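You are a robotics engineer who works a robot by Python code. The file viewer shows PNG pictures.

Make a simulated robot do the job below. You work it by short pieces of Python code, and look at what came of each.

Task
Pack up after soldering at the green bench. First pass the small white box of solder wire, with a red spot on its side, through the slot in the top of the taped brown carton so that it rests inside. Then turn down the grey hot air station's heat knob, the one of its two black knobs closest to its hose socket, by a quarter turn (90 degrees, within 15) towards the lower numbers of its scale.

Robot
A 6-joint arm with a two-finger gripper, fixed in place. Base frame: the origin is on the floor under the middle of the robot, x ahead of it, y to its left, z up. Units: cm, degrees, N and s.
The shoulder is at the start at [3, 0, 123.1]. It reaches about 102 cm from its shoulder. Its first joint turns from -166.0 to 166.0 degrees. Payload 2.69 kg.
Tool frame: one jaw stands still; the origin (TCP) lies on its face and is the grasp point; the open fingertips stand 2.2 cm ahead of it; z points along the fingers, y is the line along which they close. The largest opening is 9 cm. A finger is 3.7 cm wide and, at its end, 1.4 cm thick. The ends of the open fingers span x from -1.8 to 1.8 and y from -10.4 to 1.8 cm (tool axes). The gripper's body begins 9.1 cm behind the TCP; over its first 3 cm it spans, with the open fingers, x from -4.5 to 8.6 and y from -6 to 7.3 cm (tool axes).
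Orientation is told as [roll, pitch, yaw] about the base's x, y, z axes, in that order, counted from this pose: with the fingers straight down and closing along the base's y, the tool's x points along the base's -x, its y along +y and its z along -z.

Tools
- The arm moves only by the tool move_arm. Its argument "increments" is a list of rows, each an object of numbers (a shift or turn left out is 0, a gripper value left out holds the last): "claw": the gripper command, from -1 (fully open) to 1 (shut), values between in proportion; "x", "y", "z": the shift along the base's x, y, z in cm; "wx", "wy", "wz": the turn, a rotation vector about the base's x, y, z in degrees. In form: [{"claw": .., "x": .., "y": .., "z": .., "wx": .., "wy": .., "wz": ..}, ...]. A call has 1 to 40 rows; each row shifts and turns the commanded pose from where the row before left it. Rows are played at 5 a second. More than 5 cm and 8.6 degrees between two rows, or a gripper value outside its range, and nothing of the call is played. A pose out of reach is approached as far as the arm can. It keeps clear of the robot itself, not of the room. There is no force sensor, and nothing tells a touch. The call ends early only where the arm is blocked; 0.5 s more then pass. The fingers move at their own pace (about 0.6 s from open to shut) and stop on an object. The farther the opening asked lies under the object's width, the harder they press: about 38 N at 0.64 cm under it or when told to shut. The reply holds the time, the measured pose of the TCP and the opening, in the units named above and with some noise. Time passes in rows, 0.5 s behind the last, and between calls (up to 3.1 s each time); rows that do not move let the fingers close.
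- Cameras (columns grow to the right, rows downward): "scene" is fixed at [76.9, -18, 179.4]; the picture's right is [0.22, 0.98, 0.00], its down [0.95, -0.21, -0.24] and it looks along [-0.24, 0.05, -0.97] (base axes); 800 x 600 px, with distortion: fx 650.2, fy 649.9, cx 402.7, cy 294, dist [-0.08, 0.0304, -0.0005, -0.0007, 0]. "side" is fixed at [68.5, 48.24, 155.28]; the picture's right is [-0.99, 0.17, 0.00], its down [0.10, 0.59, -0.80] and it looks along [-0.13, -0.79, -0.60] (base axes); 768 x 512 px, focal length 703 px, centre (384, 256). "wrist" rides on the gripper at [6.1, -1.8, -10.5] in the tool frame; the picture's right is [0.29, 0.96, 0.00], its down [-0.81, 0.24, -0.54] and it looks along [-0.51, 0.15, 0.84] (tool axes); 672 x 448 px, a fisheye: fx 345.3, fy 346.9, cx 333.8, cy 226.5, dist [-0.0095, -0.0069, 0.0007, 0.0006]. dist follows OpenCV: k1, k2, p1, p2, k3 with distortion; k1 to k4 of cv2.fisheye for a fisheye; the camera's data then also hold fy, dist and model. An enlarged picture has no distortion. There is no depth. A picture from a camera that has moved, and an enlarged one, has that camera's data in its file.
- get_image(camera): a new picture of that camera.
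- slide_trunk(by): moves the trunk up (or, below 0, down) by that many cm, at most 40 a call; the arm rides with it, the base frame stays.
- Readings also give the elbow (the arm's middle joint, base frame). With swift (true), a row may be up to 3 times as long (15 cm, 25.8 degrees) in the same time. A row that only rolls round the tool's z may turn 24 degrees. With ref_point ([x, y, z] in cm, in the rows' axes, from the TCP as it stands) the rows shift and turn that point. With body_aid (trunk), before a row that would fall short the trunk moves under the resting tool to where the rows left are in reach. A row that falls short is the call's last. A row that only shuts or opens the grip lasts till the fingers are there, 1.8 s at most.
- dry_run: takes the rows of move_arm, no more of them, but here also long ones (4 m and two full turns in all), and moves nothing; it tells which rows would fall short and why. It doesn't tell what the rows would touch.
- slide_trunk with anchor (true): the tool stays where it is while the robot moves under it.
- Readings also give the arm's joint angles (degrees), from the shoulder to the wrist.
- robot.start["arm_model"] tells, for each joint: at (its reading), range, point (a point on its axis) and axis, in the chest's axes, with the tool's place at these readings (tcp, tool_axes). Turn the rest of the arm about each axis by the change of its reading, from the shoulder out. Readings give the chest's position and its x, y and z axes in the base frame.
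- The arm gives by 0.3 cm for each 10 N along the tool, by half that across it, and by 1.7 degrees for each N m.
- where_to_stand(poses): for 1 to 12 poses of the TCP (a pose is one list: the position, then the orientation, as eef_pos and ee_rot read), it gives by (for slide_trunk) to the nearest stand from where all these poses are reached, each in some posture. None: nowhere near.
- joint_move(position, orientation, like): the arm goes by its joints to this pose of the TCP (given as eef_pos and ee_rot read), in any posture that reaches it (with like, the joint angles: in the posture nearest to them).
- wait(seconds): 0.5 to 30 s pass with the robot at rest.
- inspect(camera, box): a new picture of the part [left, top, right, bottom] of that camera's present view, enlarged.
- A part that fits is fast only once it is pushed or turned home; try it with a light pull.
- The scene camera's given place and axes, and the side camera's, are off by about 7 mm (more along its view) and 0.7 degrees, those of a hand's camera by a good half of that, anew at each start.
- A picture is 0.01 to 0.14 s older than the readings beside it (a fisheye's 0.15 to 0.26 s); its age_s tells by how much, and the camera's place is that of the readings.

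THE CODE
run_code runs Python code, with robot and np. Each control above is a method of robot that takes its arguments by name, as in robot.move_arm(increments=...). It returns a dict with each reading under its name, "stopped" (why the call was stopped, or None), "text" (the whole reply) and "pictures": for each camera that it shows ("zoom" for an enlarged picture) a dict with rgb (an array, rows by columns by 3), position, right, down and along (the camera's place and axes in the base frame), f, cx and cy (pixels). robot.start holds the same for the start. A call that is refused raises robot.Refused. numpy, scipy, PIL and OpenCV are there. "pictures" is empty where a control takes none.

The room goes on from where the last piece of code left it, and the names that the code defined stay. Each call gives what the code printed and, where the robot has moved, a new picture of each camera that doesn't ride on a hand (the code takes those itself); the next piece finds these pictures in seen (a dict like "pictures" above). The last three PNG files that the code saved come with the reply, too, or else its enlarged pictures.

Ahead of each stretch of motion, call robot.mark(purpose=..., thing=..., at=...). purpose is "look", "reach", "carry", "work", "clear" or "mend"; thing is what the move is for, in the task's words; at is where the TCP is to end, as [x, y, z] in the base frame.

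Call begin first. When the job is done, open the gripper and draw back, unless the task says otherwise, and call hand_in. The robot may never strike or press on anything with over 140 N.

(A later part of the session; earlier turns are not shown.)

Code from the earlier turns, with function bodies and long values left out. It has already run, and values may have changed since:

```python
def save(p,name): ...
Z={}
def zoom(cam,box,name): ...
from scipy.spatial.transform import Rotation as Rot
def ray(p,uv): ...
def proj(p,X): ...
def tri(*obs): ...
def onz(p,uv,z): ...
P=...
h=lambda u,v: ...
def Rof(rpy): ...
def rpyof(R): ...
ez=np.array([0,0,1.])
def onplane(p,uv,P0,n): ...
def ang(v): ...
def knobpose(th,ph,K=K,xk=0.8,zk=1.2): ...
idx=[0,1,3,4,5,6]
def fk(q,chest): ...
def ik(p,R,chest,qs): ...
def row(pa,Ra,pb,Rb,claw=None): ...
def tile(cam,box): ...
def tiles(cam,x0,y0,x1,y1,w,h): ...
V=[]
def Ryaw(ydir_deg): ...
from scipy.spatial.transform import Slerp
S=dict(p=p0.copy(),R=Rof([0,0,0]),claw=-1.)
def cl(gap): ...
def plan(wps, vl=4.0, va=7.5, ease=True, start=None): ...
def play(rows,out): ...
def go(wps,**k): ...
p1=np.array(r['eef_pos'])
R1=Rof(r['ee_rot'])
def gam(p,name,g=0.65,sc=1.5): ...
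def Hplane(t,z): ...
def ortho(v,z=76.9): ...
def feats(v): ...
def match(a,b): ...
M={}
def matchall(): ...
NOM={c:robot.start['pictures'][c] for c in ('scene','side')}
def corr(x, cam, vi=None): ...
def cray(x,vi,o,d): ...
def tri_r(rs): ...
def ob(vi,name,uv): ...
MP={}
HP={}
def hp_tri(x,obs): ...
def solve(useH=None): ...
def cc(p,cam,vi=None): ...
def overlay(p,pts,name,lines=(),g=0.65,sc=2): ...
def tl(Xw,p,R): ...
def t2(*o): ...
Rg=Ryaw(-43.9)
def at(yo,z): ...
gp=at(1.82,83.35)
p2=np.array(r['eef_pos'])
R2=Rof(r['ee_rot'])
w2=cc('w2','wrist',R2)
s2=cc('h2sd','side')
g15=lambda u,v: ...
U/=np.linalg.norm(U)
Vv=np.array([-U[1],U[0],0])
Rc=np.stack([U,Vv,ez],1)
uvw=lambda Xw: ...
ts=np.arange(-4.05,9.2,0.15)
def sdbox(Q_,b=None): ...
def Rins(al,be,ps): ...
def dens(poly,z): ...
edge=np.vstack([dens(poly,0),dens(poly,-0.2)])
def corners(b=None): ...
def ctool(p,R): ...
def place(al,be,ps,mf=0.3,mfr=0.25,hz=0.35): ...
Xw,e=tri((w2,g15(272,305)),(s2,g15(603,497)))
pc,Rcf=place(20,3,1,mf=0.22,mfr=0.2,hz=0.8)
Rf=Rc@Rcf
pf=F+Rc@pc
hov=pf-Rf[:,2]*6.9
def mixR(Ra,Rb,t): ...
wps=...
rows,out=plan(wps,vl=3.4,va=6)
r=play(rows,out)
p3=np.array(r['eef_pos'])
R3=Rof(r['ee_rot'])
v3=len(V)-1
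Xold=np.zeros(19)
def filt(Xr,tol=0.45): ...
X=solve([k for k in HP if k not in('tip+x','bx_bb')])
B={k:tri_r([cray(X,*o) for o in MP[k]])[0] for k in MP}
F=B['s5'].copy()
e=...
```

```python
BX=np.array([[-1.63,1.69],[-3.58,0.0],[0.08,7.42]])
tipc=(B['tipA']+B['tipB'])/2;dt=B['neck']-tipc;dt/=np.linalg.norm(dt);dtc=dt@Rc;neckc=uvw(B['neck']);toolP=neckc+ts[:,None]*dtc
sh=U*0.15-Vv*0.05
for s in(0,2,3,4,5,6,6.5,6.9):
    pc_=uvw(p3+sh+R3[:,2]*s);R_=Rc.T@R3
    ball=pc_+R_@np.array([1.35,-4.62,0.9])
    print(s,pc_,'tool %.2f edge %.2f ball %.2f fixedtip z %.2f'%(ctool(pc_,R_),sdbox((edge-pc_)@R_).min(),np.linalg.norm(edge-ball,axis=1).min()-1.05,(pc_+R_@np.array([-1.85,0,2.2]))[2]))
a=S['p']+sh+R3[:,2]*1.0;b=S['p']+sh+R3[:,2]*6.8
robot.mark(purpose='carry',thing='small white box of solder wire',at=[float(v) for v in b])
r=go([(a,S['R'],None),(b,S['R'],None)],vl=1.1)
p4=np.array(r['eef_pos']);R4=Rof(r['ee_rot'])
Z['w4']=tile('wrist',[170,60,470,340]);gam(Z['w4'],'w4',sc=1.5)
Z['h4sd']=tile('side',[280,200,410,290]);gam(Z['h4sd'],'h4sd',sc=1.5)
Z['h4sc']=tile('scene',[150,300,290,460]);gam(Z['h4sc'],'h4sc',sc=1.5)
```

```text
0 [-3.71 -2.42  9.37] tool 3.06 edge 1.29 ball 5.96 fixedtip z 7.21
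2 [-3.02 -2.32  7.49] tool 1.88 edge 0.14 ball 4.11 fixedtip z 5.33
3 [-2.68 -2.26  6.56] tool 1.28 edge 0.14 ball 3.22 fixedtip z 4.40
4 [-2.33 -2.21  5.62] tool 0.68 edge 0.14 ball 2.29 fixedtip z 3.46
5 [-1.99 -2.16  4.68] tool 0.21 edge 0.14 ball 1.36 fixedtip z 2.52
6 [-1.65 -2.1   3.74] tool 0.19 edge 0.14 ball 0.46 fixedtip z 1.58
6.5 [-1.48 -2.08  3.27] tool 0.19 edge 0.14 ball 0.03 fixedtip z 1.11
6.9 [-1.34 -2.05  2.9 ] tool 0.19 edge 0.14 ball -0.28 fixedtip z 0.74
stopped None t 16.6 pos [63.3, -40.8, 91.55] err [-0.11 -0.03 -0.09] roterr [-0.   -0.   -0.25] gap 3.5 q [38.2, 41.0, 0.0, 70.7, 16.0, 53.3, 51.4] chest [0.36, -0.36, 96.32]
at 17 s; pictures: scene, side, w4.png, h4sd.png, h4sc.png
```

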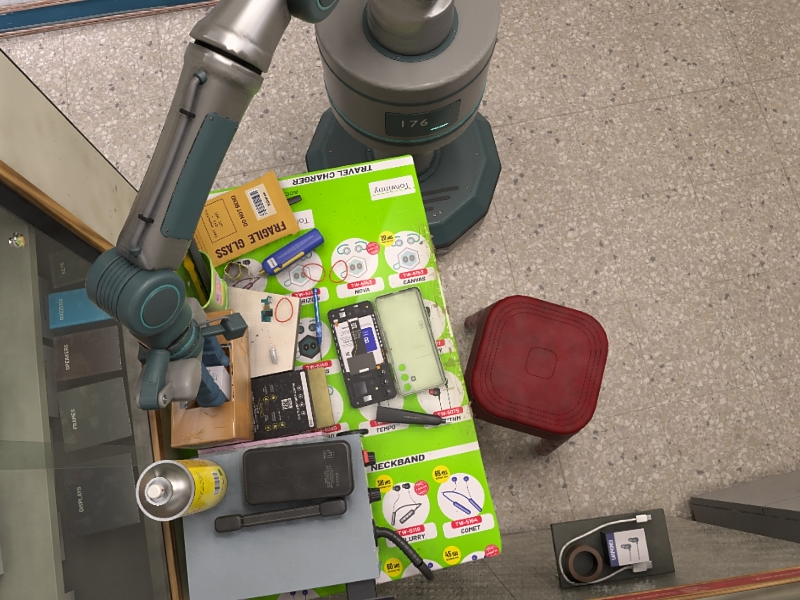

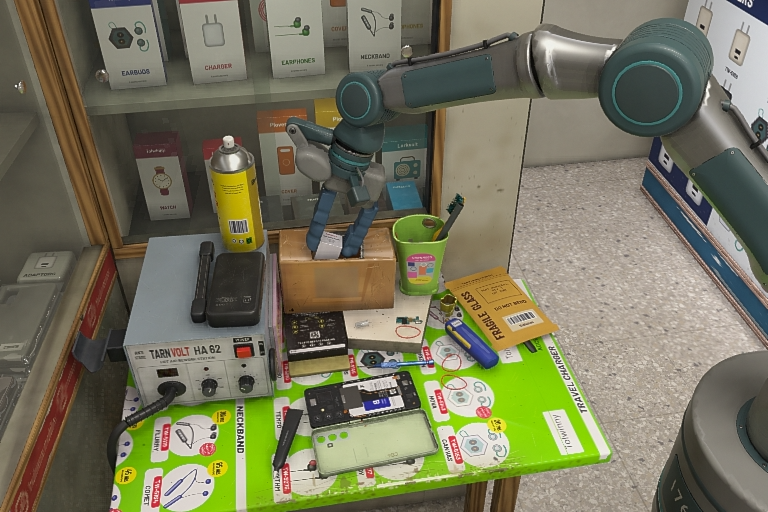

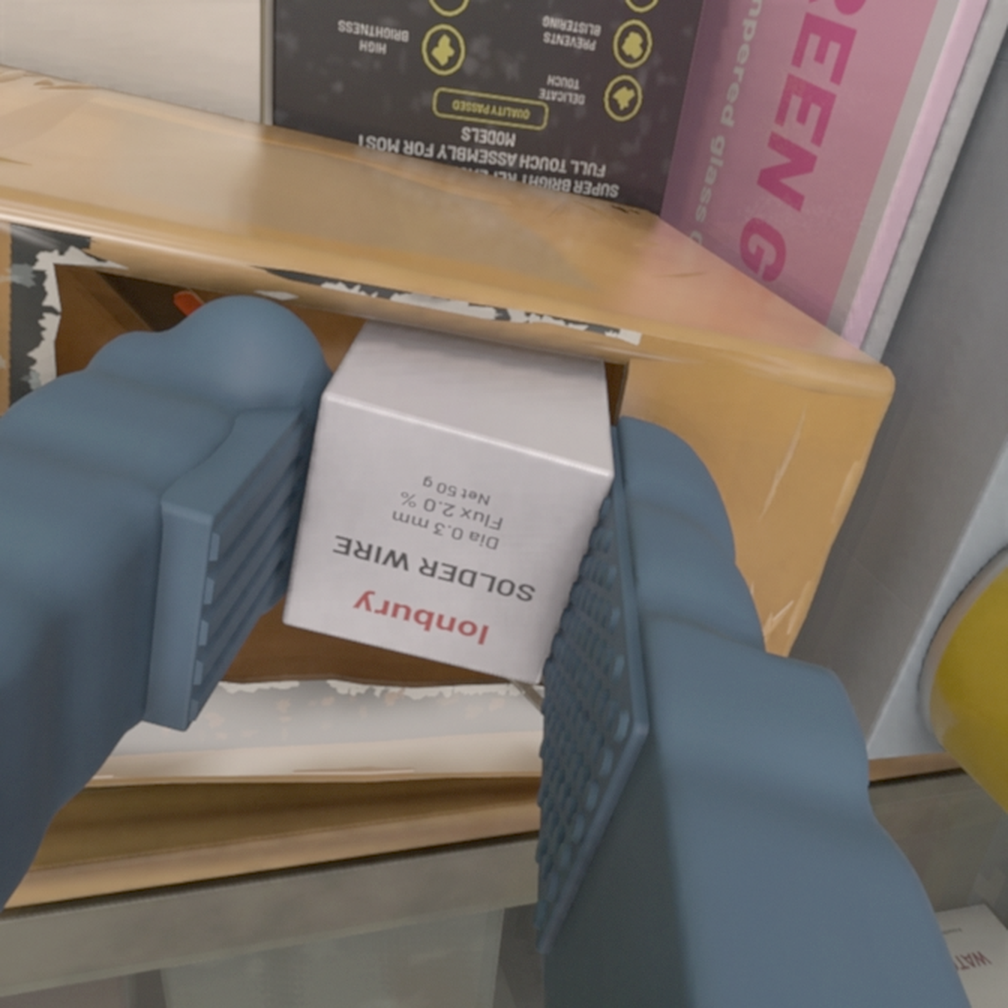

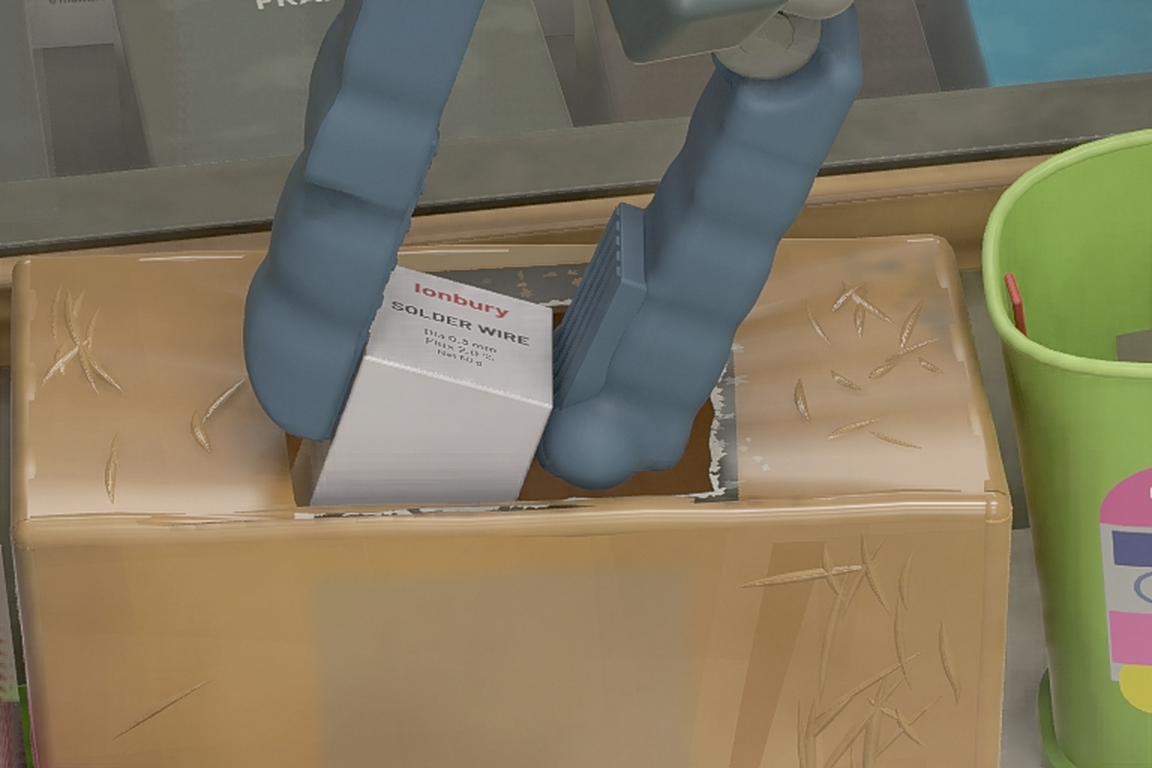

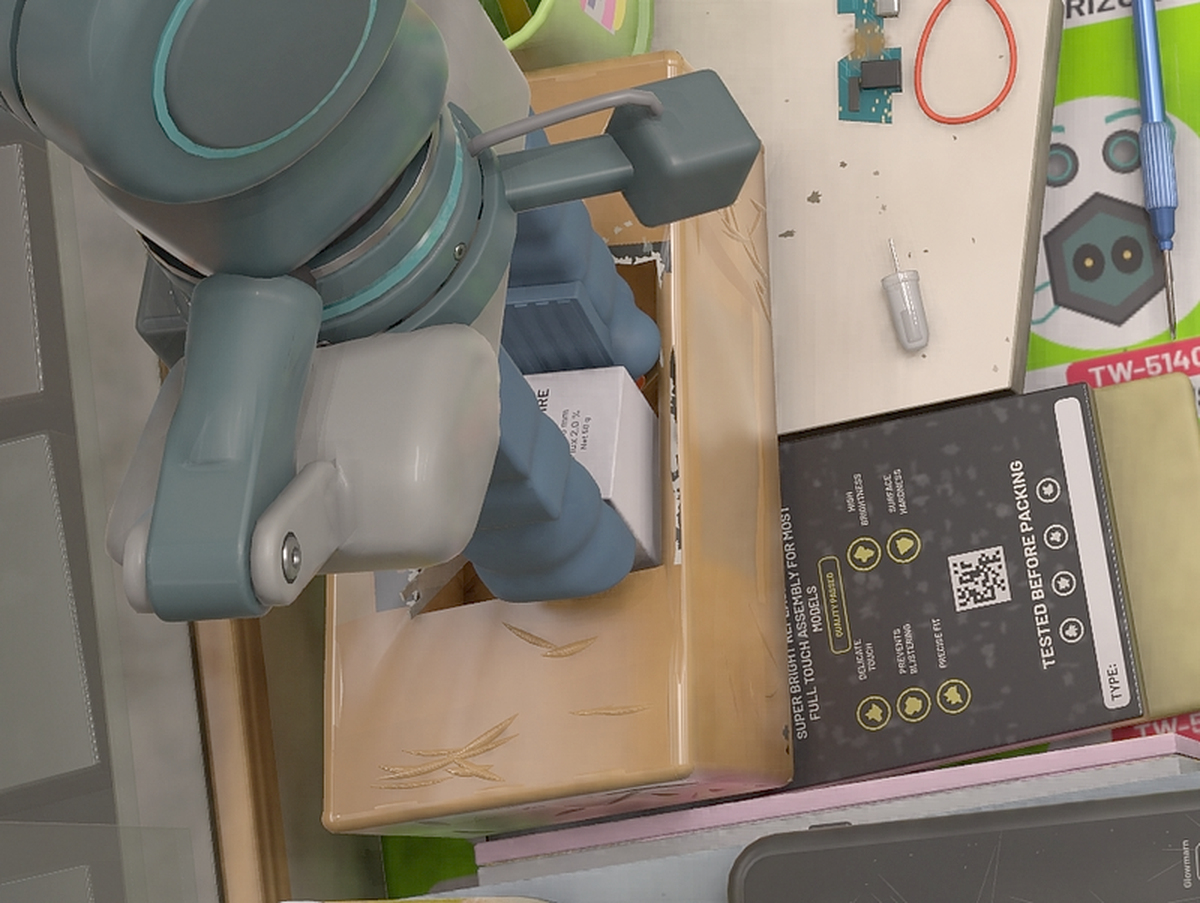

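```python
robot.mark(purpose='clear',thing='small white box of solder wire',at=[float(v) for v in S['p']])
r=play([dict(claw=cl(4.2)),dict(claw=cl(4.2))],[(S['p'],S['R'],cl(4.2))])
Z['w5']=tile('wrist',[170,60,470,340]);gam(Z['w5'],'w5',sc=1.5,g=0.55)
Z['h5sd']=tile('side',[280,200,410,290]);gam(Z['h5sd'],'h5sd',sc=1.2)
Z['h5sc']=tile('scene',[150,300,290,460]);gam(Z['h5sc'],'h5sc',sc=1.2)
```

```text
stopped None t 17.6 pos [63.39, -40.87, 91.71] err [-0.02 -0.1   0.07] roterr [ 0.1  -0.01 -0.25] gap 4.18 q [38.3, 41.1, 0.0, 70.4, 16.0, 53.6, 51.4] chest [0.36, -0.36, 96.32]
at 18 s; pictures: scene, side, w5.png, h5sd.png, h5sc.png
```

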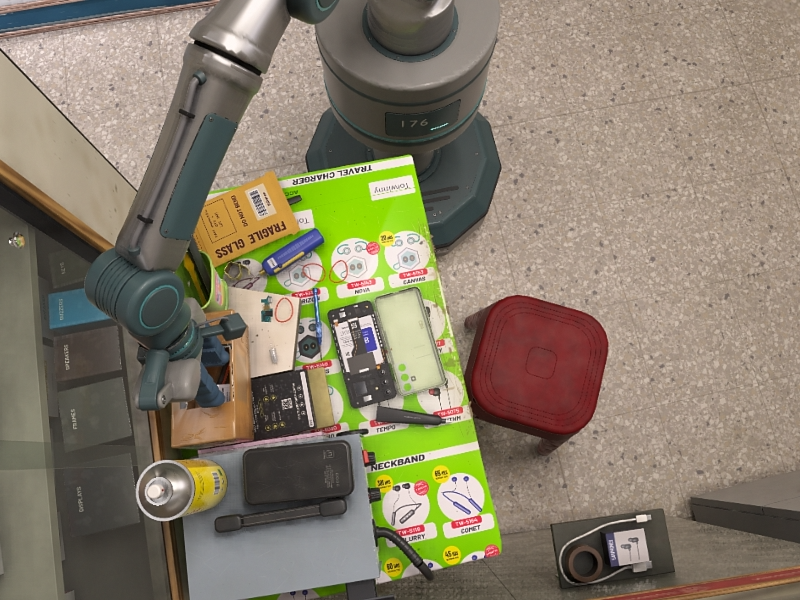

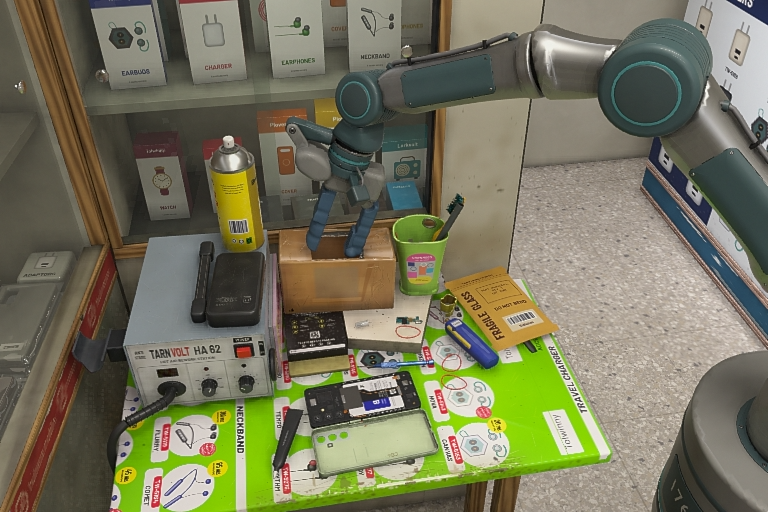

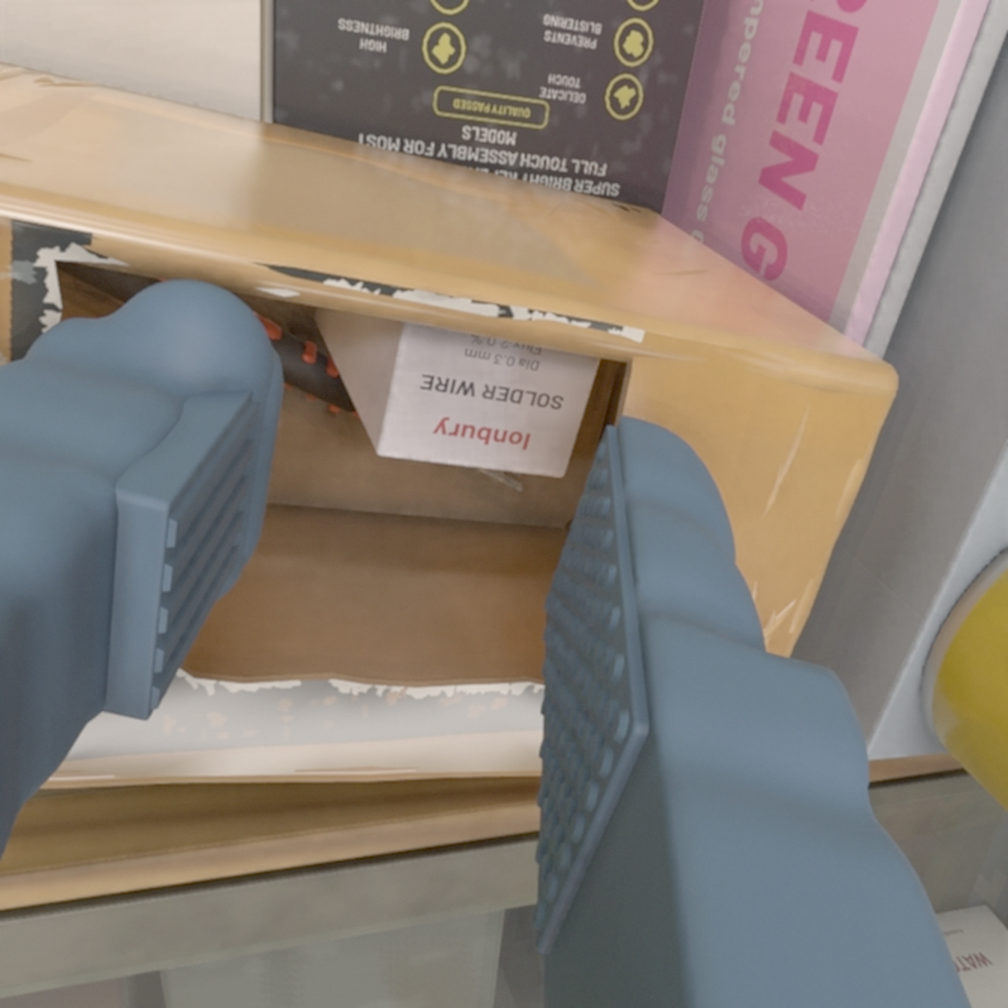

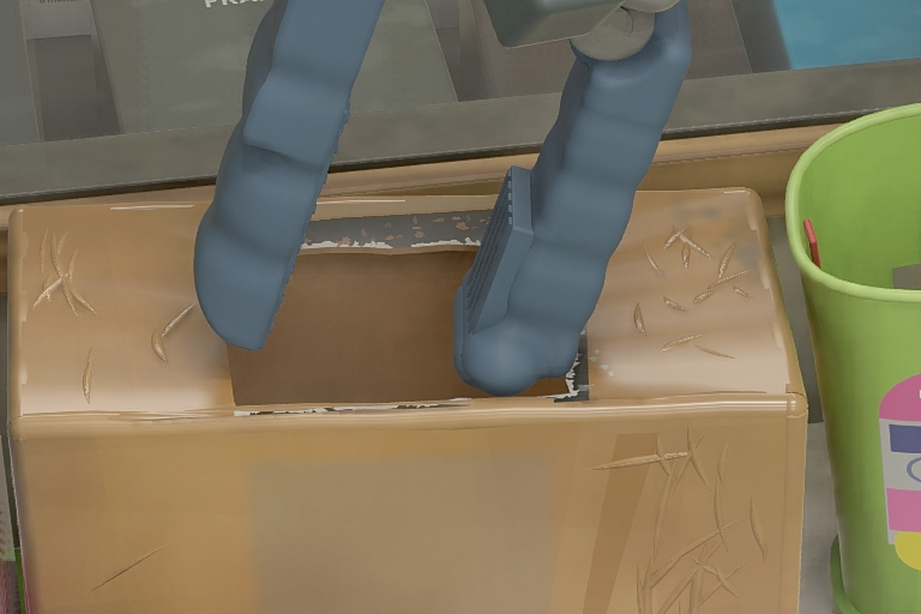

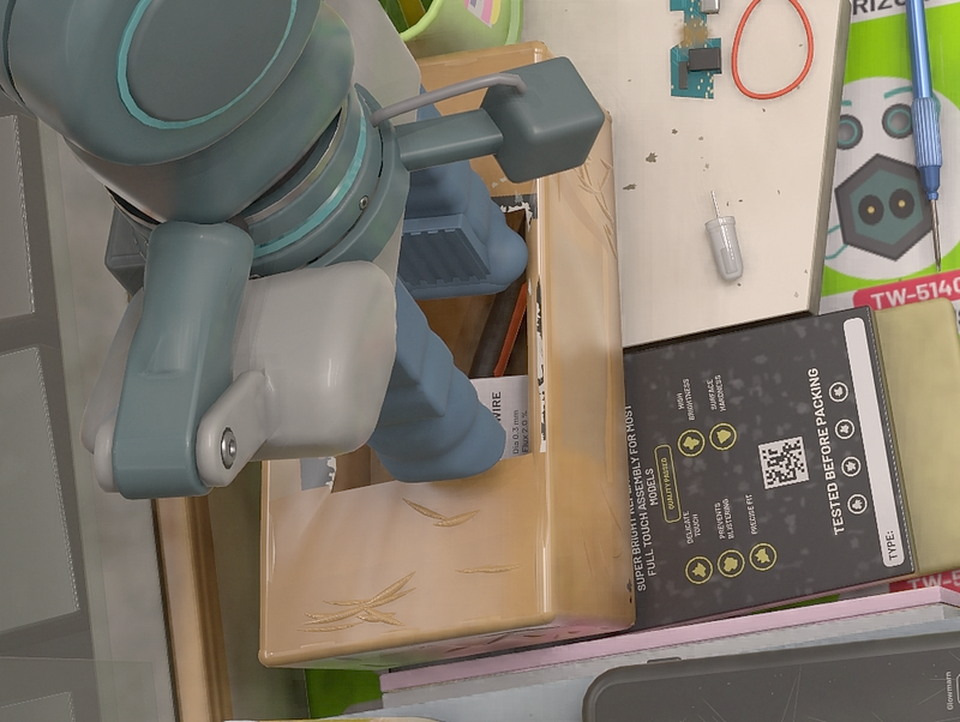

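```python
r=S['r'];p5=np.array(r['eef_pos']);R5=Rof(r['ee_rot'])
Z['w5b']=tile('wrist',[200,110,360,230]);gam(Z['w5b'],'w5b',sc=2,g=0.5)
Z['h5scb']=tile('scene',[175,340,240,410]);gam(Z['h5scb'],'h5scb',sc=2,g=0.5)
```

```text
at 18 s; pictures: w5b.png, h5scb.png
```

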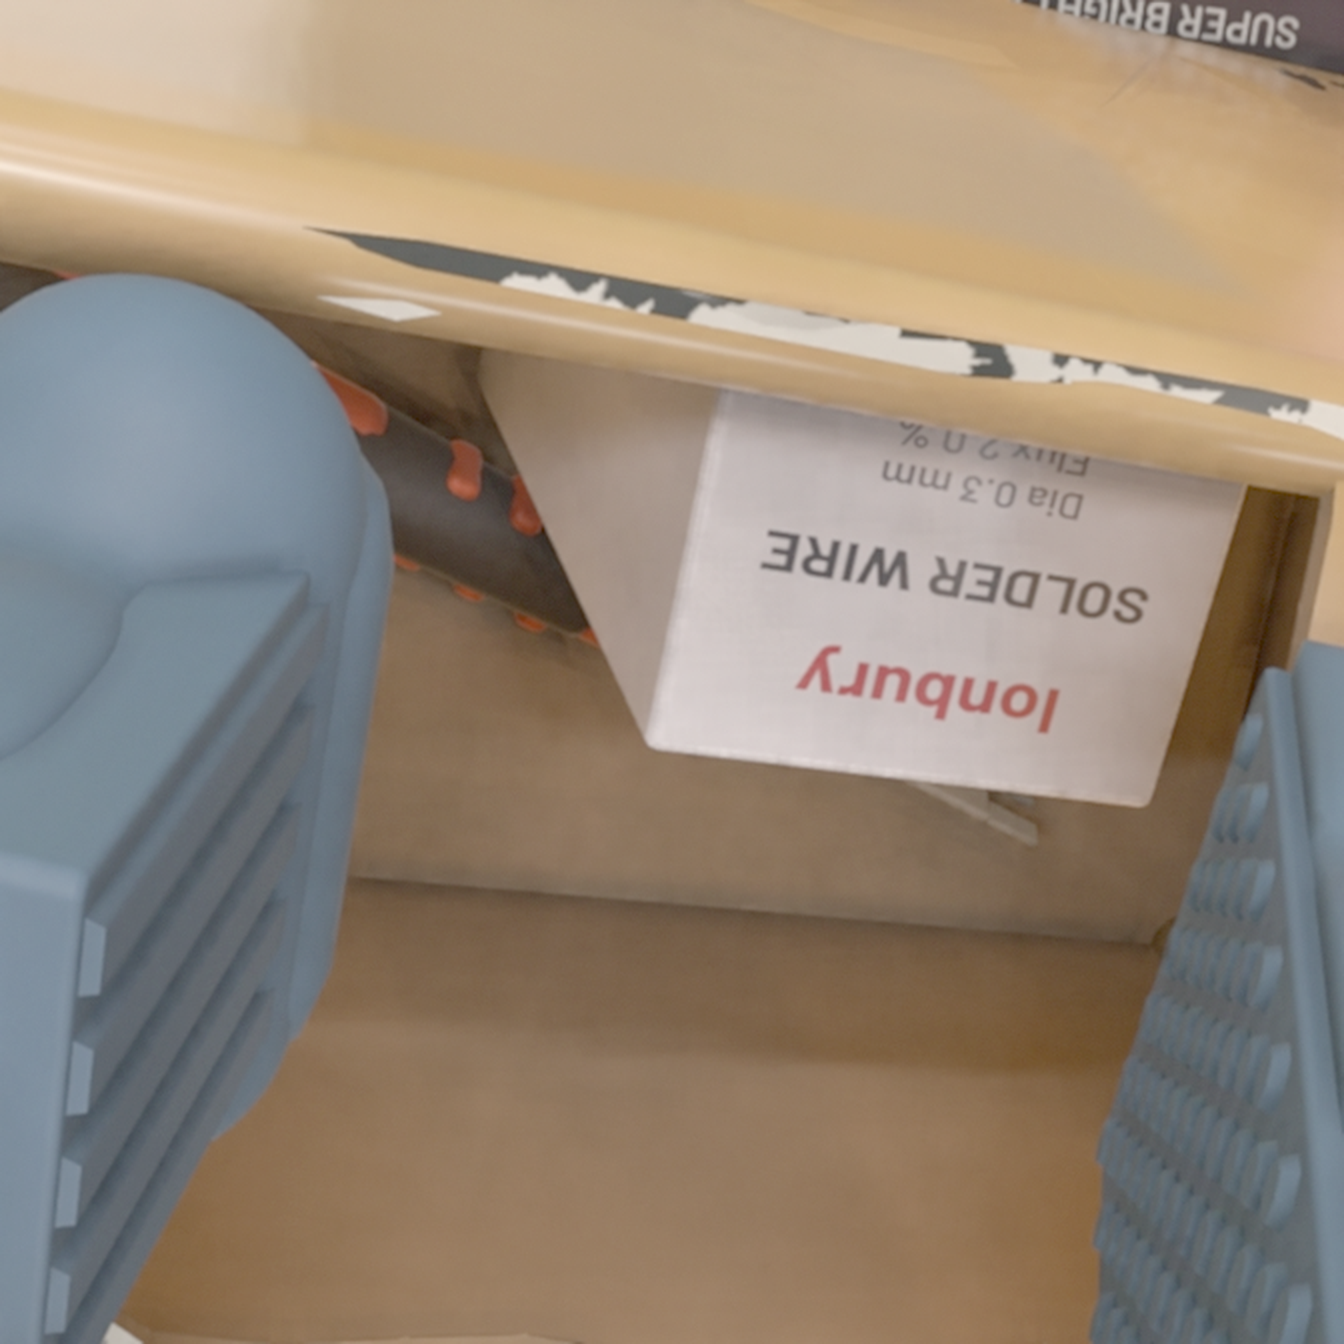

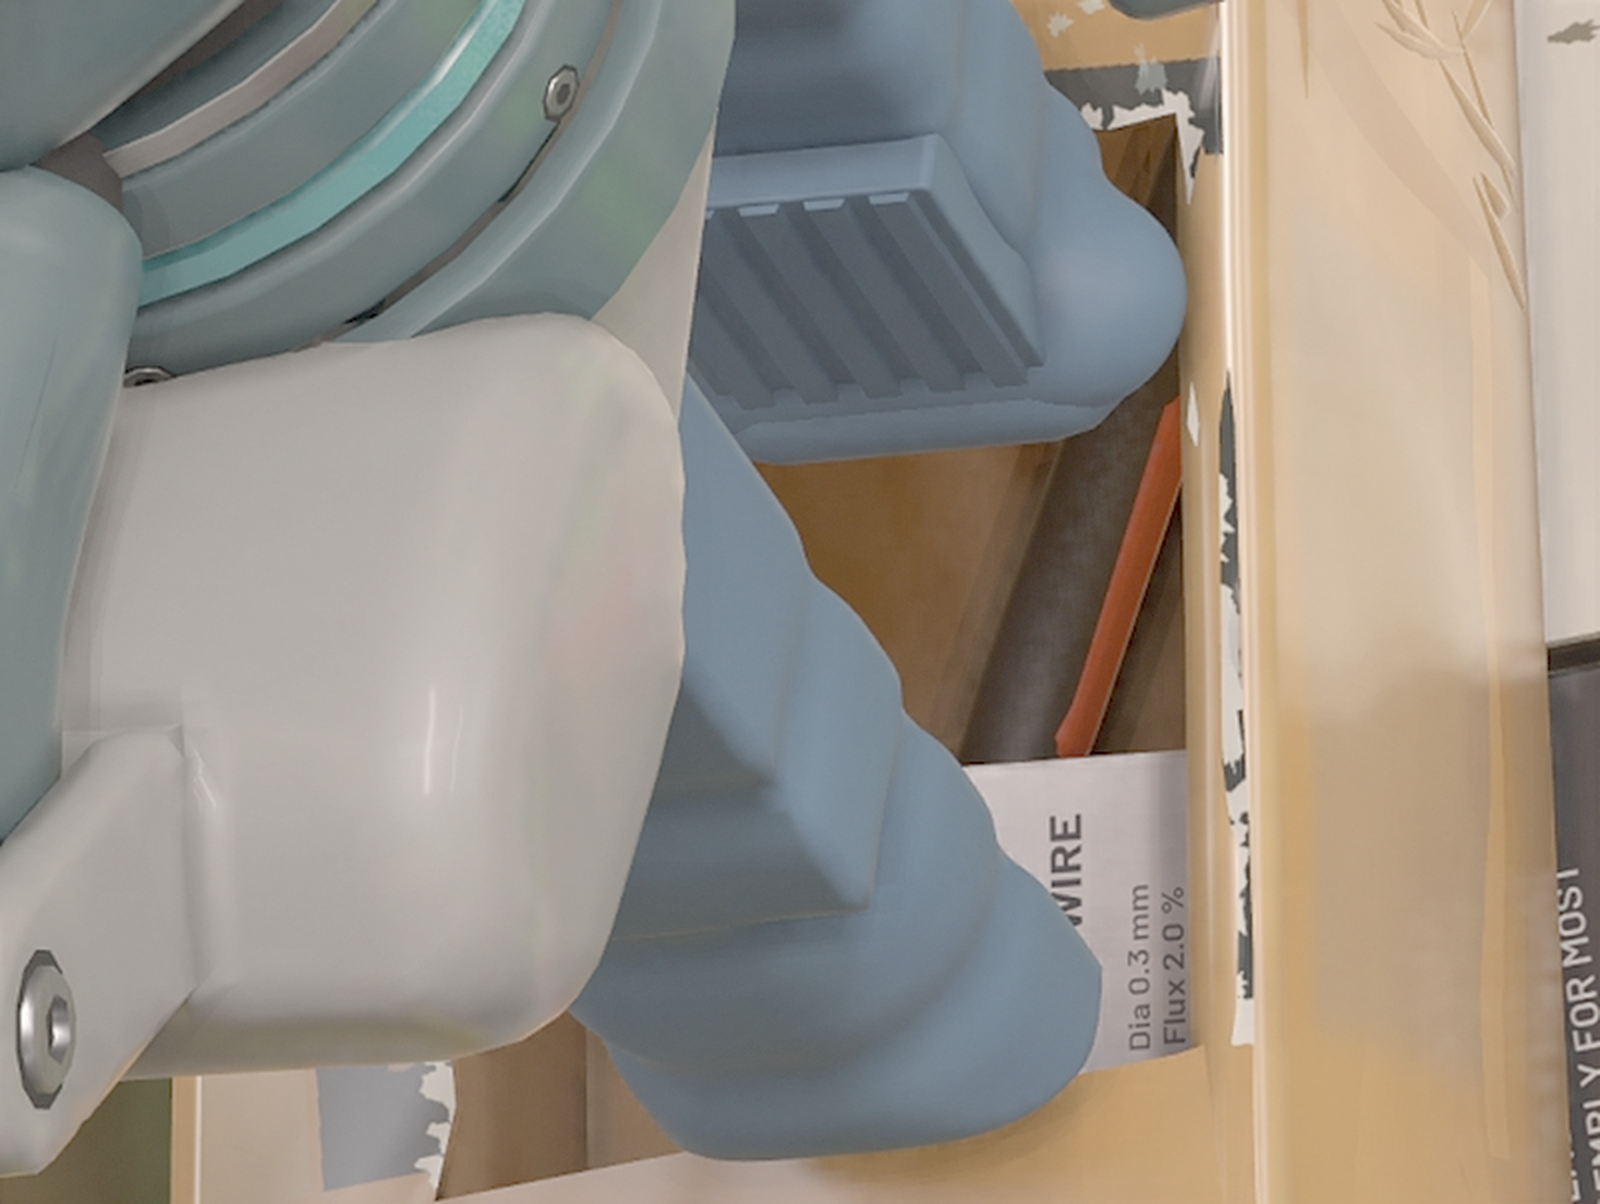

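```python
w5=cc('w5b','wrist',R5);s5=cc('h5scb','scene')
Xw,e=tri((w5,h(372,420)),(s5,h(1070,745)));print('strip end',uvw(Xw),e[0])
for nm,uv in[('tip',(1035,835)),('handle',(470,530))]:print(nm,[uvw(onz(w5,h(*uv),F[2]+z)) for z in(-9.2,-9.7)])
for uv in[(1030,750),(1120,450)]:print('handle sc',uvw(onz(s5,h(*uv),F[2]-9.2)))
for uv in[(350,877),(1150,942)]:print('floor back edge',uvw(onz(w5,h(*uv),F[2]-9.9)))
Xw,e=tri((w5,h(765,550)),(s5,h(1066,816)));print('box top E',uvw(Xw),e[0])
for uv in[(648,746),(1146,806)]:print('box top corner',uvw(onz(w5,h(*uv),Xw[2])))
print('slot corner now',uvw(onz(s5,h(1176,113),F[2])),uvw(B['s4']))
# width of the two fingers at the slot's plane, holding a 1.4 cm handle, against depth of the tips
piv=np.array([-4.9,-8.2]);ball=np.array([-2.45,0.6])
for dep in(4,5,6,7,8,9.5):
    z=2.2-dep;yo=np.interp(z,[-8,0.6],[-6.8,-3.9]);print(dep,round((1.5 if z>-3.3 else 2.2)-yo,1))
```

```text
strip end [-3.58 -3.21 -8.76] [-0. -0.  0.]
tip [array([ 3.27, -6.29, -9.2 ]), array([ 3.5 , -6.51, -9.7 ])]
handle [array([-2.58, -4.13, -9.2 ]), array([-2.48, -4.31, -9.7 ])]
handle sc [-3.61 -3.68 -9.2 ]
handle sc [-6.26 -2.86 -9.2 ]
floor back edge [-2.97 -7.85 -9.9 ]
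floor back edge [ 5.23 -7.66 -9.9 ]
box top E [-2.2  -1.61 -2.39] [ 0.  0. -0.]
box top corner [-2.65 -2.98 -2.39]
box top corner [ 0.82 -2.95 -2.39]
slot corner now [-7.64 -0.05  0.  ] [-7.64 -0.07  0.03]
4 6.2
5 6.5
6 7.6
7 7.9
8 8.3
9.5 8.8
at 18 s; pictures: none, as the robot has not moved
```

```python
csd=lambda n:cc(n,'side');csc=lambda n:cc(n,'scene')
K,e=tri((csd('sd_k1'),(352,354)),(csc('sc_k1'),(445,281)));print('knob face',K,e[0])
C={k:tri((cc(v[0][0],'scene'),v[0][1]),(cc(v[1][0],'side'),v[1][1]))[0] for k,v in P.items()}
ex=C['st_top_l']-C['st_top_r'];ex[2]=0;ex/=np.linalg.norm(ex);ax=np.array([-ex[1],ex[0],0]);print(ex,ax)
Rk=np.stack([ex,ax,ez],1);kf=lambda Xw:(np.array(Xw)-K)@Rk
for k in('st_top_r','st_top_l','knob2'):print(k,kf(C[k]))
sk=csc('sc_knob');dk=csd('sd_knob')
for nm,a,b in[('switch',(343,145),(532,152)),('hose0',(378,393),(235,325)),('hose1',(432,411),(195,380)),('hose2',(515,497),(40,462)),('led',(347,269),(389,231))]:
    Xw,e=tri((sk,a),(dk,b));print(nm,kf(Xw),np.abs(e).max().round(2))
k1=csc('sc_k1')
for uv in[(256,188),(285,426),(296,196),(324,408),(417,186),(444,380),(435,203),(457,360)]:print(uv,kf(onz(k1,uv,K[2])))
print('table',76.9+X[18]-K[2])
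scn=cc(NOM['scene'],'scene');sdn=cc(NOM['side'],'side')
print('tube',[kf(onz(scn,uv,77)) for uv in[(378,406),(376,420),(445,418),(445,424)]])
print('case',[kf(onz(scn,uv,77)) for uv in[(400,397),(447,386)]])
print('edge',[kf(onz(sk,q,76.03)) for q in [(708,10),(800,450)]])
kd=csd('sd_k1')
a=onplane(kd,(360,345),K,ax);b=onplane(kd,(381,308),K,ax);print('pointer cw',ang(b-a),kf(a),kf(b))
Z['tube']=tile('side',[255,400,345,480]);gam(Z['tube'],'tube')
```

```text
knob face [ 81.66 -21.16  80.54] [0.02 0.   0.  ]
[ 1.   -0.06  0.  ] [0.06 1.   0.  ]
st_top_r [-8.71 -1.31  9.23]
st_top_l [ 9.94 -1.31  9.02]
knob2 [-5.2  -0.09  0.07]
switch [-4.83 -0.85  6.66] 0.01
hose0 [ 5.23 -1.02  0.05] 0.07
hose1 [6.21 1.09 0.02] 0.11
hose2 [10.12  4.02  0.27] 0.04
led [ 0.03 -1.49  3.16] 0.04
(256, 188) [-1.12 -1.73  0.  ]
(285, 426) [ 1.15 -1.74  0.  ]
(296, 196) [-0.99 -1.34  0.  ]
(324, 408) [ 1.03 -1.34  0.  ]
(417, 186) [-0.91 -0.15  0.  ]
(444, 380) [ 0.95 -0.13  0.  ]
(435, 203) [-0.72  0.01  0.  ]
(457, 360) [0.78 0.02 0.  ]
table -4.509047418620341
tube [array([-12.91,   1.32,  -3.54]), array([-10.83,   0.72,  -3.54]), array([-9.59, 11.33, -3.54]), array([-8.68, 11.18, -3.54])]
case [array([-13.8 ,   4.9 ,  -3.54]), array([-14.43,  12.42,  -3.54])]
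edge [array([-8.23, 15.79, -4.51]), array([10.75, 16.54, -4.51])]
pointer cw 29.08060446820531 [-0.12  0.    0.12] [-0.4   0.    0.62]
at 18 s; pictures: tube.png
```

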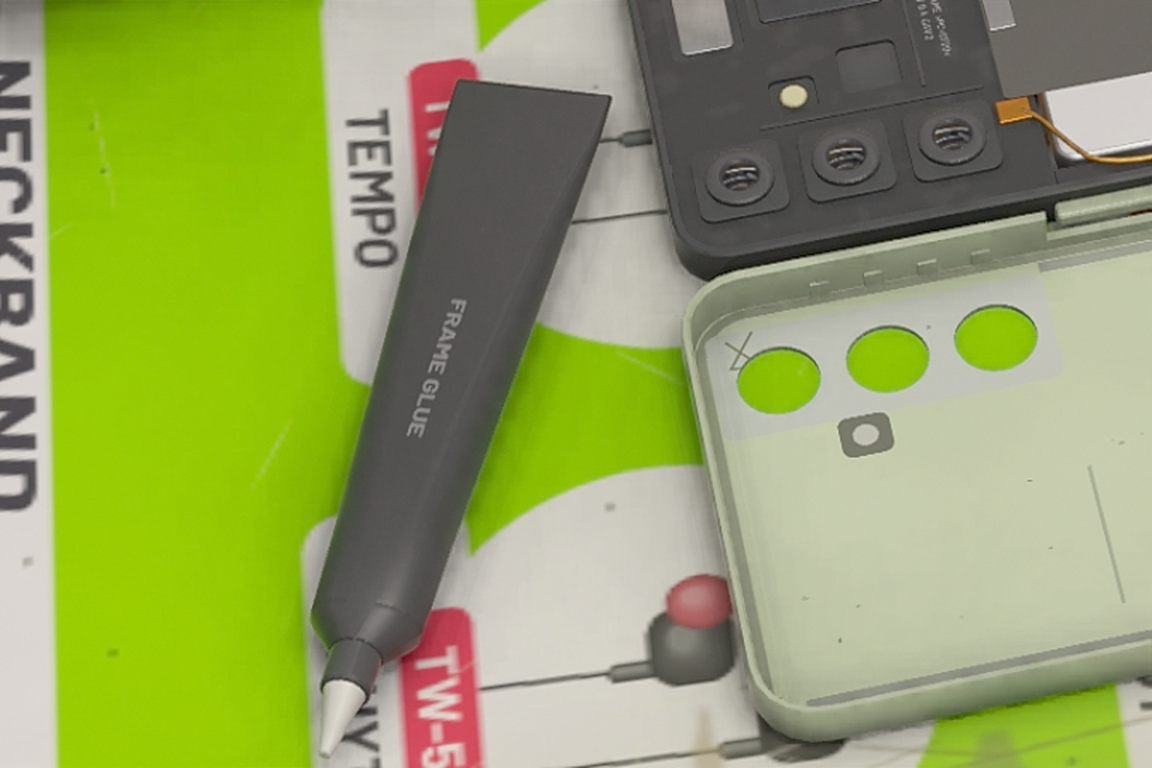

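```python
def boxpts(x,y,z,s=0.5):
    g=[np.linspace(a,b,max(2,int((b-a)/s)+2)) for a,b in(x,y,z)]
    G=np.stack(np.meshgrid(*g),-1).reshape(-1,3)
    m=np.zeros(len(G),bool)
    for k,(a,b) in enumerate((x,y,z)):m|=np.isclose(G[:,k],a)|np.isclose(G[:,k],b)
    return G[m]
sph=Rot.random(150,random_state=1).apply([0,0,1.])
def hand(gap):
    H={}
    H['fix']=np.vstack([boxpts((-1.8,1.8),(0,0.3),(0,2.1),.3),boxpts((-1.8,1.8),(0,1.0),(0,1.7),.3),boxpts((-1.85,1.85),(0,1.6),(-3.3,0.9)),boxpts((-2.1,2.1),(0,2.3),(-9.1,-3.3))])
    yb=-(gap+1.05);zb=-8.17+np.sqrt(9.03**2-(yb+4.9)**2)
    cap=np.vstack([sph*1.05+[x,yb,zb] for x in np.linspace(-1.35,1.35,5)])
    d=np.array([0,yb+4.9,zb+8.17])/9.03;n=np.array([0,d[2],-d[1]])
    b=boxpts((-1.85,1.85),(-2.0,0.3),(0,9.5));body=np.array([0,-4.9,-8.17])+b[:,:1]*[1,0,0]+b[:,1:2]*n+b[:,2:]*d
    H['mov']=np.vstack([cap,body])
    H['house']=np.vstack([boxpts((-2.2,2.2),(-6,2.3),(-13.6,-9.1)),boxpts((-4.5,-2),(-2,2),(-13,-9.1))])
    H['grey']=np.vstack([boxpts((-4.5,4.5),(2,4.6),(-15,-10.5)),boxpts((-4.5,4.5),(4.6,7.3),(-15,-11.8))])
    H['link']=boxpts((-1.7,1.7),(3,10.3),(-17.6,-14))
    H['cam']=np.vstack([boxpts((5.3,8.6),(-3.5,-0.2),(-13.3,-9.8)),boxpts((2,5.3),(-2.3,0),(-14.5,-12))])
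    H['wrist']=np.vstack([sph*4.2+[0,0,-17],sph*6+[0,0,-23.8]])
    return H
def sdb(Q_,x,y,z):return sdbox(Q_,np.array([x,y,z],float))
def sdcap(Q_,a,b,r):
    a=np.array(a,float);b=np.array(b,float);t=np.clip((Q_-a)@(b-a)/((b-a)@(b-a)),0,1);return np.linalg.norm(Q_-a-t[:,None]*(b-a),axis=1)-r
def sdcyl(Q_,cx,cz,r,y0,y1):
    d=np.stack([np.hypot(Q_[:,0]-cx,Q_[:,2]-cz)-r,np.abs(Q_[:,1]-(y0+y1)/2)-(y1-y0)/2],1);return np.linalg.norm(np.maximum(d,0),axis=1)+np.minimum(d.max(1),0)
def obst(W):
    Q_=(W-K)@Rk;Qc=(W-F)@Rc
    return dict(panel=sdb(Q_,(-8.7,10),(-26,-1.75),(-4.5,9.2)),lid=sdb(Q_,(-8.8,10),(-26,-1.3),(8.9,9.25)),rim=sdb(Q_,(-9.8,-8.6),(-26,-0.3),(-4.5,9.2)),
      ontop=sdb(Q_,(-8.5,2.5),(-20,-2.5),(9,12)),knob2=sdcyl(Q_,-5.2,0,1.15,-1.75,0),switch=sdb(Q_,(-6.4,-3.4),(-1.75,-0.6),(5.2,8)),led=sdcap(Q_,(0,-1.75,3.16),(0,-1.6,3.16),0.3),
      flange=sdcyl(Q_,5.2,0,2.1,-1.75,-1.3),hose=np.minimum.reduce([sdcap(Q_,(5.2,-1.5,0),(5.4,0,0),.85),sdcap(Q_,(5.4,0,0),(6.2,1.1,0),.85),sdcap(Q_,(6.2,1.1,0),(12,5.5,0.3),.9)]),
      table=np.where(Q_[:,1]<17,Q_[:,2]+4.5,99),tube=sdcap(Q_,(-11.8,1,-3.7),(-9.2,11.3,-3.7),1.0),phone=sdb(Q_,(-31,-13),(-4,13),(-4.5,-3.3)),
      can=sdcap(W,(75.2,-43.2,90),(75.2,-43.2,106),3.5),carton=sdb(Qc,(-13,5.7),(-8.3,0.5),(-12,0)),cup=sdcap(W,(45,-41,80),(44,-41,93),5.5))
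def clear(p,R,gap,n=4,skip=()):
    res=[]
    for k,Hh in hand(gap).items():
        for o,d in obst(p+Hh@R.T).items():
            if o not in skip:res.append((round(float(d.min()),2),k,o))
    return sorted(res)[:n]
def kpose(th,ph,xk=1.15,ac=-0.3,rk=1.0,back=0.,K_=None):
    th,ph=np.radians([th,ph]);K_=K if K_ is None else K_
    r=np.cos(ph)*ez+np.sin(ph)*ex
    b=np.cos(th)*ax+np.sin(th)*r;x=-np.sin(th)*ax+np.cos(th)*r
    z=-b;y=np.cross(z,x);R=np.stack([x,y,z],1)
    return K_+ac*ax-R@np.array([xk,-rk,0.67])+back*b,R
chest=np.array([0.6,0,96.35])
for th in(40,46,52):
    for ph in(-55,-50,-10,-5):
        p,R=kpose(th,ph);q,e=ik(p,R,chest,np.array([0,60,50,-70,60,-30.]))
        print(th,ph,q.round(0),round(e,2),clear(p,R,3.0,6))
```

```text
40 -55 [  1.  62.  73. -96.  53.  13.] 0.0 [(-0.89, 'grey', 'tube'), (-0.6, 'link', 'table'), (-0.59, 'link', 'phone'), (-0.18, 'grey', 'table'), (-0.06, 'fix', 'panel'), (0.16, 'mov', 'panel')]
40 -50 [  1.  62.  71. -91.  52.   4.] 0.0 [(-0.25, 'grey', 'tube'), (-0.22, 'link', 'phone'), (-0.06, 'fix', 'panel'), (0.16, 'mov', 'panel'), (0.5, 'link', 'table'), (0.51, 'grey', 'table')]
40 -10 [  1.  72.  40. -54.  72. -63.] 0.0 [(-0.57, 'mov', 'hose'), (-0.16, 'mov', 'flange'), (-0.06, 'fix', 'panel'), (0.16, 'mov', 'panel'), (1.14, 'fix', 'table'), (1.37, 'fix', 'knob2')]
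40 -5 [  1.  76.  31. -52.  78. -72.] 0.0 [(-0.58, 'mov', 'hose'), (-0.21, 'mov', 'flange'), (-0.06, 'fix', 'panel'), (0.16, 'mov', 'panel'), (1.22, 'fix', 'table'), (1.43, 'fix', 'knob2')]
46 -55 [   2.   59.   78. -101.   46.   17.] 0.0 [(-0.55, 'link', 'phone'), (-0.47, 'grey', 'tube'), (-0.01, 'fix', 'panel'), (0.15, 'mov', 'panel'), (0.16, 'link', 'table'), (0.59, 'grey', 'table')]
46 -50 [  2.  59.  76. -94.  45.   7.] 0.0 [(-0.01, 'fix', 'panel'), (0.15, 'grey', 'tube'), (0.15, 'link', 'phone'), (0.15, 'mov', 'panel'), (0.86, 'mov', 'hose'), (0.88, 'mov', 'flange')]
46 -10 [  3.  70.  42. -48.  69. -66.] 0.0 [(-0.56, 'mov', 'hose'), (-0.19, 'mov', 'flange'), (-0.01, 'fix', 'panel'), (0.15, 'mov', 'panel'), (1.24, 'fix', 'table'), (1.37, 'fix', 'knob2')]
46 -5 [  3.  74.  33. -46.  76. -74.] 0.0 [(-0.6, 'mov', 'hose'), (-0.2, 'mov', 'flange'), (-0.01, 'fix', 'panel'), (0.15, 'mov', 'panel'), (1.32, 'fix', 'table'), (1.43, 'fix', 'knob2')]
52 -55 [   4.   56.   82. -107.   40.   21.] 0.0 [(-0.33, 'link', 'phone'), (0.06, 'fix', 'panel'), (0.07, 'grey', 'tube'), (0.16, 'mov', 'panel'), (0.58, 'cam', 'rim'), (0.83, 'mov', 'led')]
52 -50 [  4.  56.  80. -98.  38.  10.] 0.0 [(0.06, 'fix', 'panel'), (0.16, 'mov', 'panel'), (0.58, 'cam', 'rim'), (0.82, 'grey', 'tube'), (0.91, 'fix', 'knob2'), (0.95, 'link', 'phone')]
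52 -10 [  4.  67.  44. -42.  66. -70.] 0.0 [(-0.57, 'mov', 'hose'), (-0.2, 'mov', 'flange'), (0.06, 'fix', 'panel'), (0.16, 'mov', 'panel'), (1.37, 'fix', 'knob2'), (1.38, 'fix', 'table')]
52 -5 [  4.  72.  34. -40.  74. -77.] 0.0 [(-0.6, 'mov', 'hose'), (-0.22, 'mov', 'flange'), (0.06, 'fix', 'panel'), (0.16, 'mov', 'panel'), (1.43, 'fix', 'knob2'), (1.45, 'fix', 'table')]
at 18 s; pictures: none, as the robot has not moved
```

```python
_hand=hand
def hand(gap):
    H=_hand(gap)
    yb=-(gap+1.05);zb=-8.17+np.sqrt(9.03**2-(yb+4.9)**2)
    cap=np.vstack([sph*1.05+[x,yb,zb] for x in np.linspace(-1.35,1.35,5)])
    d=np.array([0,yb+4.9,zb+8.17])/9.03;n=np.array([0,d[2],-d[1]])
    b=boxpts((-1.85,1.85),(-1.65,0.3),(0,9.3));H['mov']=np.vstack([cap,np.array([0,-4.9,-8.17])+b[:,:1]*[1,0,0]+b[:,1:2]*n+b[:,2:]*d])
    return H
TH=50
pk,Rk0=kpose(TH,-49,rk=1.45,back=3.5)
qa=np.array(S['r']['joint angles'])[idx];qb,_=ik(pk,Rk0,chest,np.array([0,60,50,-70,60,-30.]));print(qa,qb,pk)
Rq=lambda t:fk(qa+(qb-qa)*t,chest)[1]
for t in np.linspace(0,1,11):print(round(t,1),fk(qa+(qb-qa)*t,chest)[0],rpyof(Rq(t)))
wps=[(S['p']-S['R'][:,2]*3.5,S['R'],None),(np.array([62,-36.5,97.5]),Rq(0.08),None),(np.array([64,-29,98]),Rq(0.25),None),(np.array([67,-21,96]),Rq(0.45),None),(np.array([70.5,-15.5,92.5]),Rq(0.65),None),(np.array([74,-14.3,88.3]),Rq(0.85),cl(3.6)),(pk-Rk0[:,2]*2.5,Rq(0.97),cl(3.3)),(pk,Rk0,cl(3.3))]
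rows,out=plan(wps,vl=3.5,va=7.8)
q=qa
for p_,R_,c_ in out:
    q,e=ik(p_,R_,chest,q);print(p_,q.round(0),clear(p_,R_,(1-c_)*4.5,2))
print(len(rows),robot.dry_run(increments=rows)['text'])
```

```text
[38.3 41.1 70.4 16.  53.6 51.4] [  1.36  52.9   84.47 -95.56  41.95   9.37] [ 79.06 -17.73  81.06]
0.0 [ 63.33 -40.78  92.14] [ 20.29   3.13 -97.  ]
0.1 [ 63.14 -39.44  89.13] [ 13.03  -5.73 -84.97]
0.2 [ 63.2  -38.33  86.81] [  4.16 -12.55 -70.95]
0.3 [ 63.7  -37.31  85.11] [ -6.13 -16.76 -55.12]
0.4 [ 64.72 -36.19  83.94] [-17.16 -17.94 -38.12]
0.5 [ 66.3  -34.79  83.19] [-27.9  -15.97 -20.92]
0.6 [ 68.41 -32.9   82.72] [-37.39 -11.15  -4.36]
0.7 [ 70.92 -30.35  82.39] [-45.08  -4.05  11.18]
0.8 [ 73.69 -27.02  82.09] [-50.8    4.69  25.78]
0.9 [ 76.48 -22.81  81.67] [-54.58  14.52  39.87]
1.0 [ 79.06 -17.73  81.06] [-56.34  24.94  54.05]
[ 62.87 -40.79  93.11] [38. 40. 70. 16. 55. 51.] [(0.77, 'mov', 'carton'), (2.38, 'fix', 'carton')]
[ 62.17 -40.16  95.3 ] [38. 38. 71. 14. 57. 51.] [(3.05, 'mov', 'carton'), (4.6, 'fix', 'carton')]
[ 62.05 -37.55  96.87] [35. 36. 72.  8. 58. 51.] [(4.89, 'mov', 'carton'), (6.2, 'fix', 'carton')]
[ 62.33 -35.28  97.58] [32. 34. 73.  3. 60. 50.] [(6.03, 'mov', 'carton'), (7.12, 'fix', 'carton')]
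[ 62.87 -33.24  97.72] [29. 34. 73. -2. 61. 49.] [(6.79, 'mov', 'carton'), (7.82, 'fix', 'carton')]
[ 63.41 -31.21  97.85] [25. 34. 73. -7. 62. 48.] [(7.79, 'mov', 'carton'), (8.32, 'fix', 'ontop')]
[ 63.95 -29.17  97.99] [ 22.  34.  73. -12.  63.  46.] [(7.96, 'fix', 'ontop'), (8.9, 'fix', 'rim')]
[ 64.62 -27.36  97.59] [ 19.  34.  74. -16.  63.  44.] [(7.21, 'fix', 'ontop'), (8.2, 'fix', 'rim')]
[ 65.29 -25.56  97.14] [ 16.  35.  74. -20.  64.  42.] [(6.43, 'fix', 'ontop'), (7.45, 'fix', 'rim')]
[ 65.96 -23.77  96.69] [ 13.  35.  75. -24.  64.  40.] [(5.66, 'fix', 'ontop'), (6.72, 'fix', 'rim')]
[ 66.63 -21.97  96.24] [ 10.  36.  75. -28.  64.  38.] [(4.9, 'fix', 'ontop'), (5.99, 'fix', 'rim')]
[ 67.35 -20.45  95.65] [  8.  36.  76. -32.  64.  35.] [(4.34, 'fix', 'ontop'), (5.11, 'fix', 'rim')]
[ 68.12 -19.24  94.88] [  6.  37.  76. -36.  63.  33.] [(3.96, 'fix', 'ontop'), (4.15, 'fix', 'rim')]
[ 68.89 -18.04  94.11] [  4.  38.  77. -40.  63.  30.] [(3.43, 'fix', 'rim'), (4.19, 'fix', 'ontop')]
[ 69.65 -16.83  93.35] [  2.  39.  78. -44.  62.  27.] [(3.48, 'fix', 'rim'), (3.78, 'mov', 'ontop')]
[ 70.42 -15.62  92.58] [ -0.  40.  79. -48.  61.  25.] [(3.47, 'mov', 'ontop'), (4.15, 'fix', 'rim')]
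[ 71.18 -15.27  91.68] [ -1.  41.  80. -52.  59.  22.] [(3.33, 'mov', 'ontop'), (4.05, 'mov', 'rim')]
[ 71.94 -15.01  90.78] [ -2.  42.  81. -57.  58.  19.] [(3.25, 'mov', 'ontop'), (3.35, 'mov', 'rim')]
[ 72.69 -14.75  89.87] [ -2.  43.  83. -62.  55.  17.] [(2.97, 'mov', 'rim'), (3.38, 'mov', 'ontop')]
[ 73.45 -14.49  88.96] [ -3.  43.  84. -67.  53.  14.] [(2.94, 'mov', 'rim'), (3.54, 'mov', 'lid')]
[ 74.36 -14.47  87.72] [ -3.  45.  85. -72.  51.  12.] [(3.33, 'mov', 'rim'), (3.43, 'mov', 'switch')]
[ 75.69 -15.09  85.59] [ -2.  47.  86. -79.  48.  12.] [(2.58, 'mov', 'switch'), (3.26, 'mov', 'lid')]
[ 77.02 -15.7   83.45] [ -1.  49.  86. -86.  46.  11.] [(2.57, 'mov', 'switch'), (2.68, 'fix', 'knob2')]
[ 78.22 -16.67  81.85] [  0.  52.  85. -92.  43.  10.] [(1.64, 'fix', 'knob2'), (2.79, 'mov', 'switch')]
[ 79.06 -17.73  81.06] [  1.  53.  84. -96.  42.   9.] [(1.07, 'fix', 'knob2'), (2.05, 'mov', 'led')]
25 every row is in reach
at 18 s; pictures: scene, side
```

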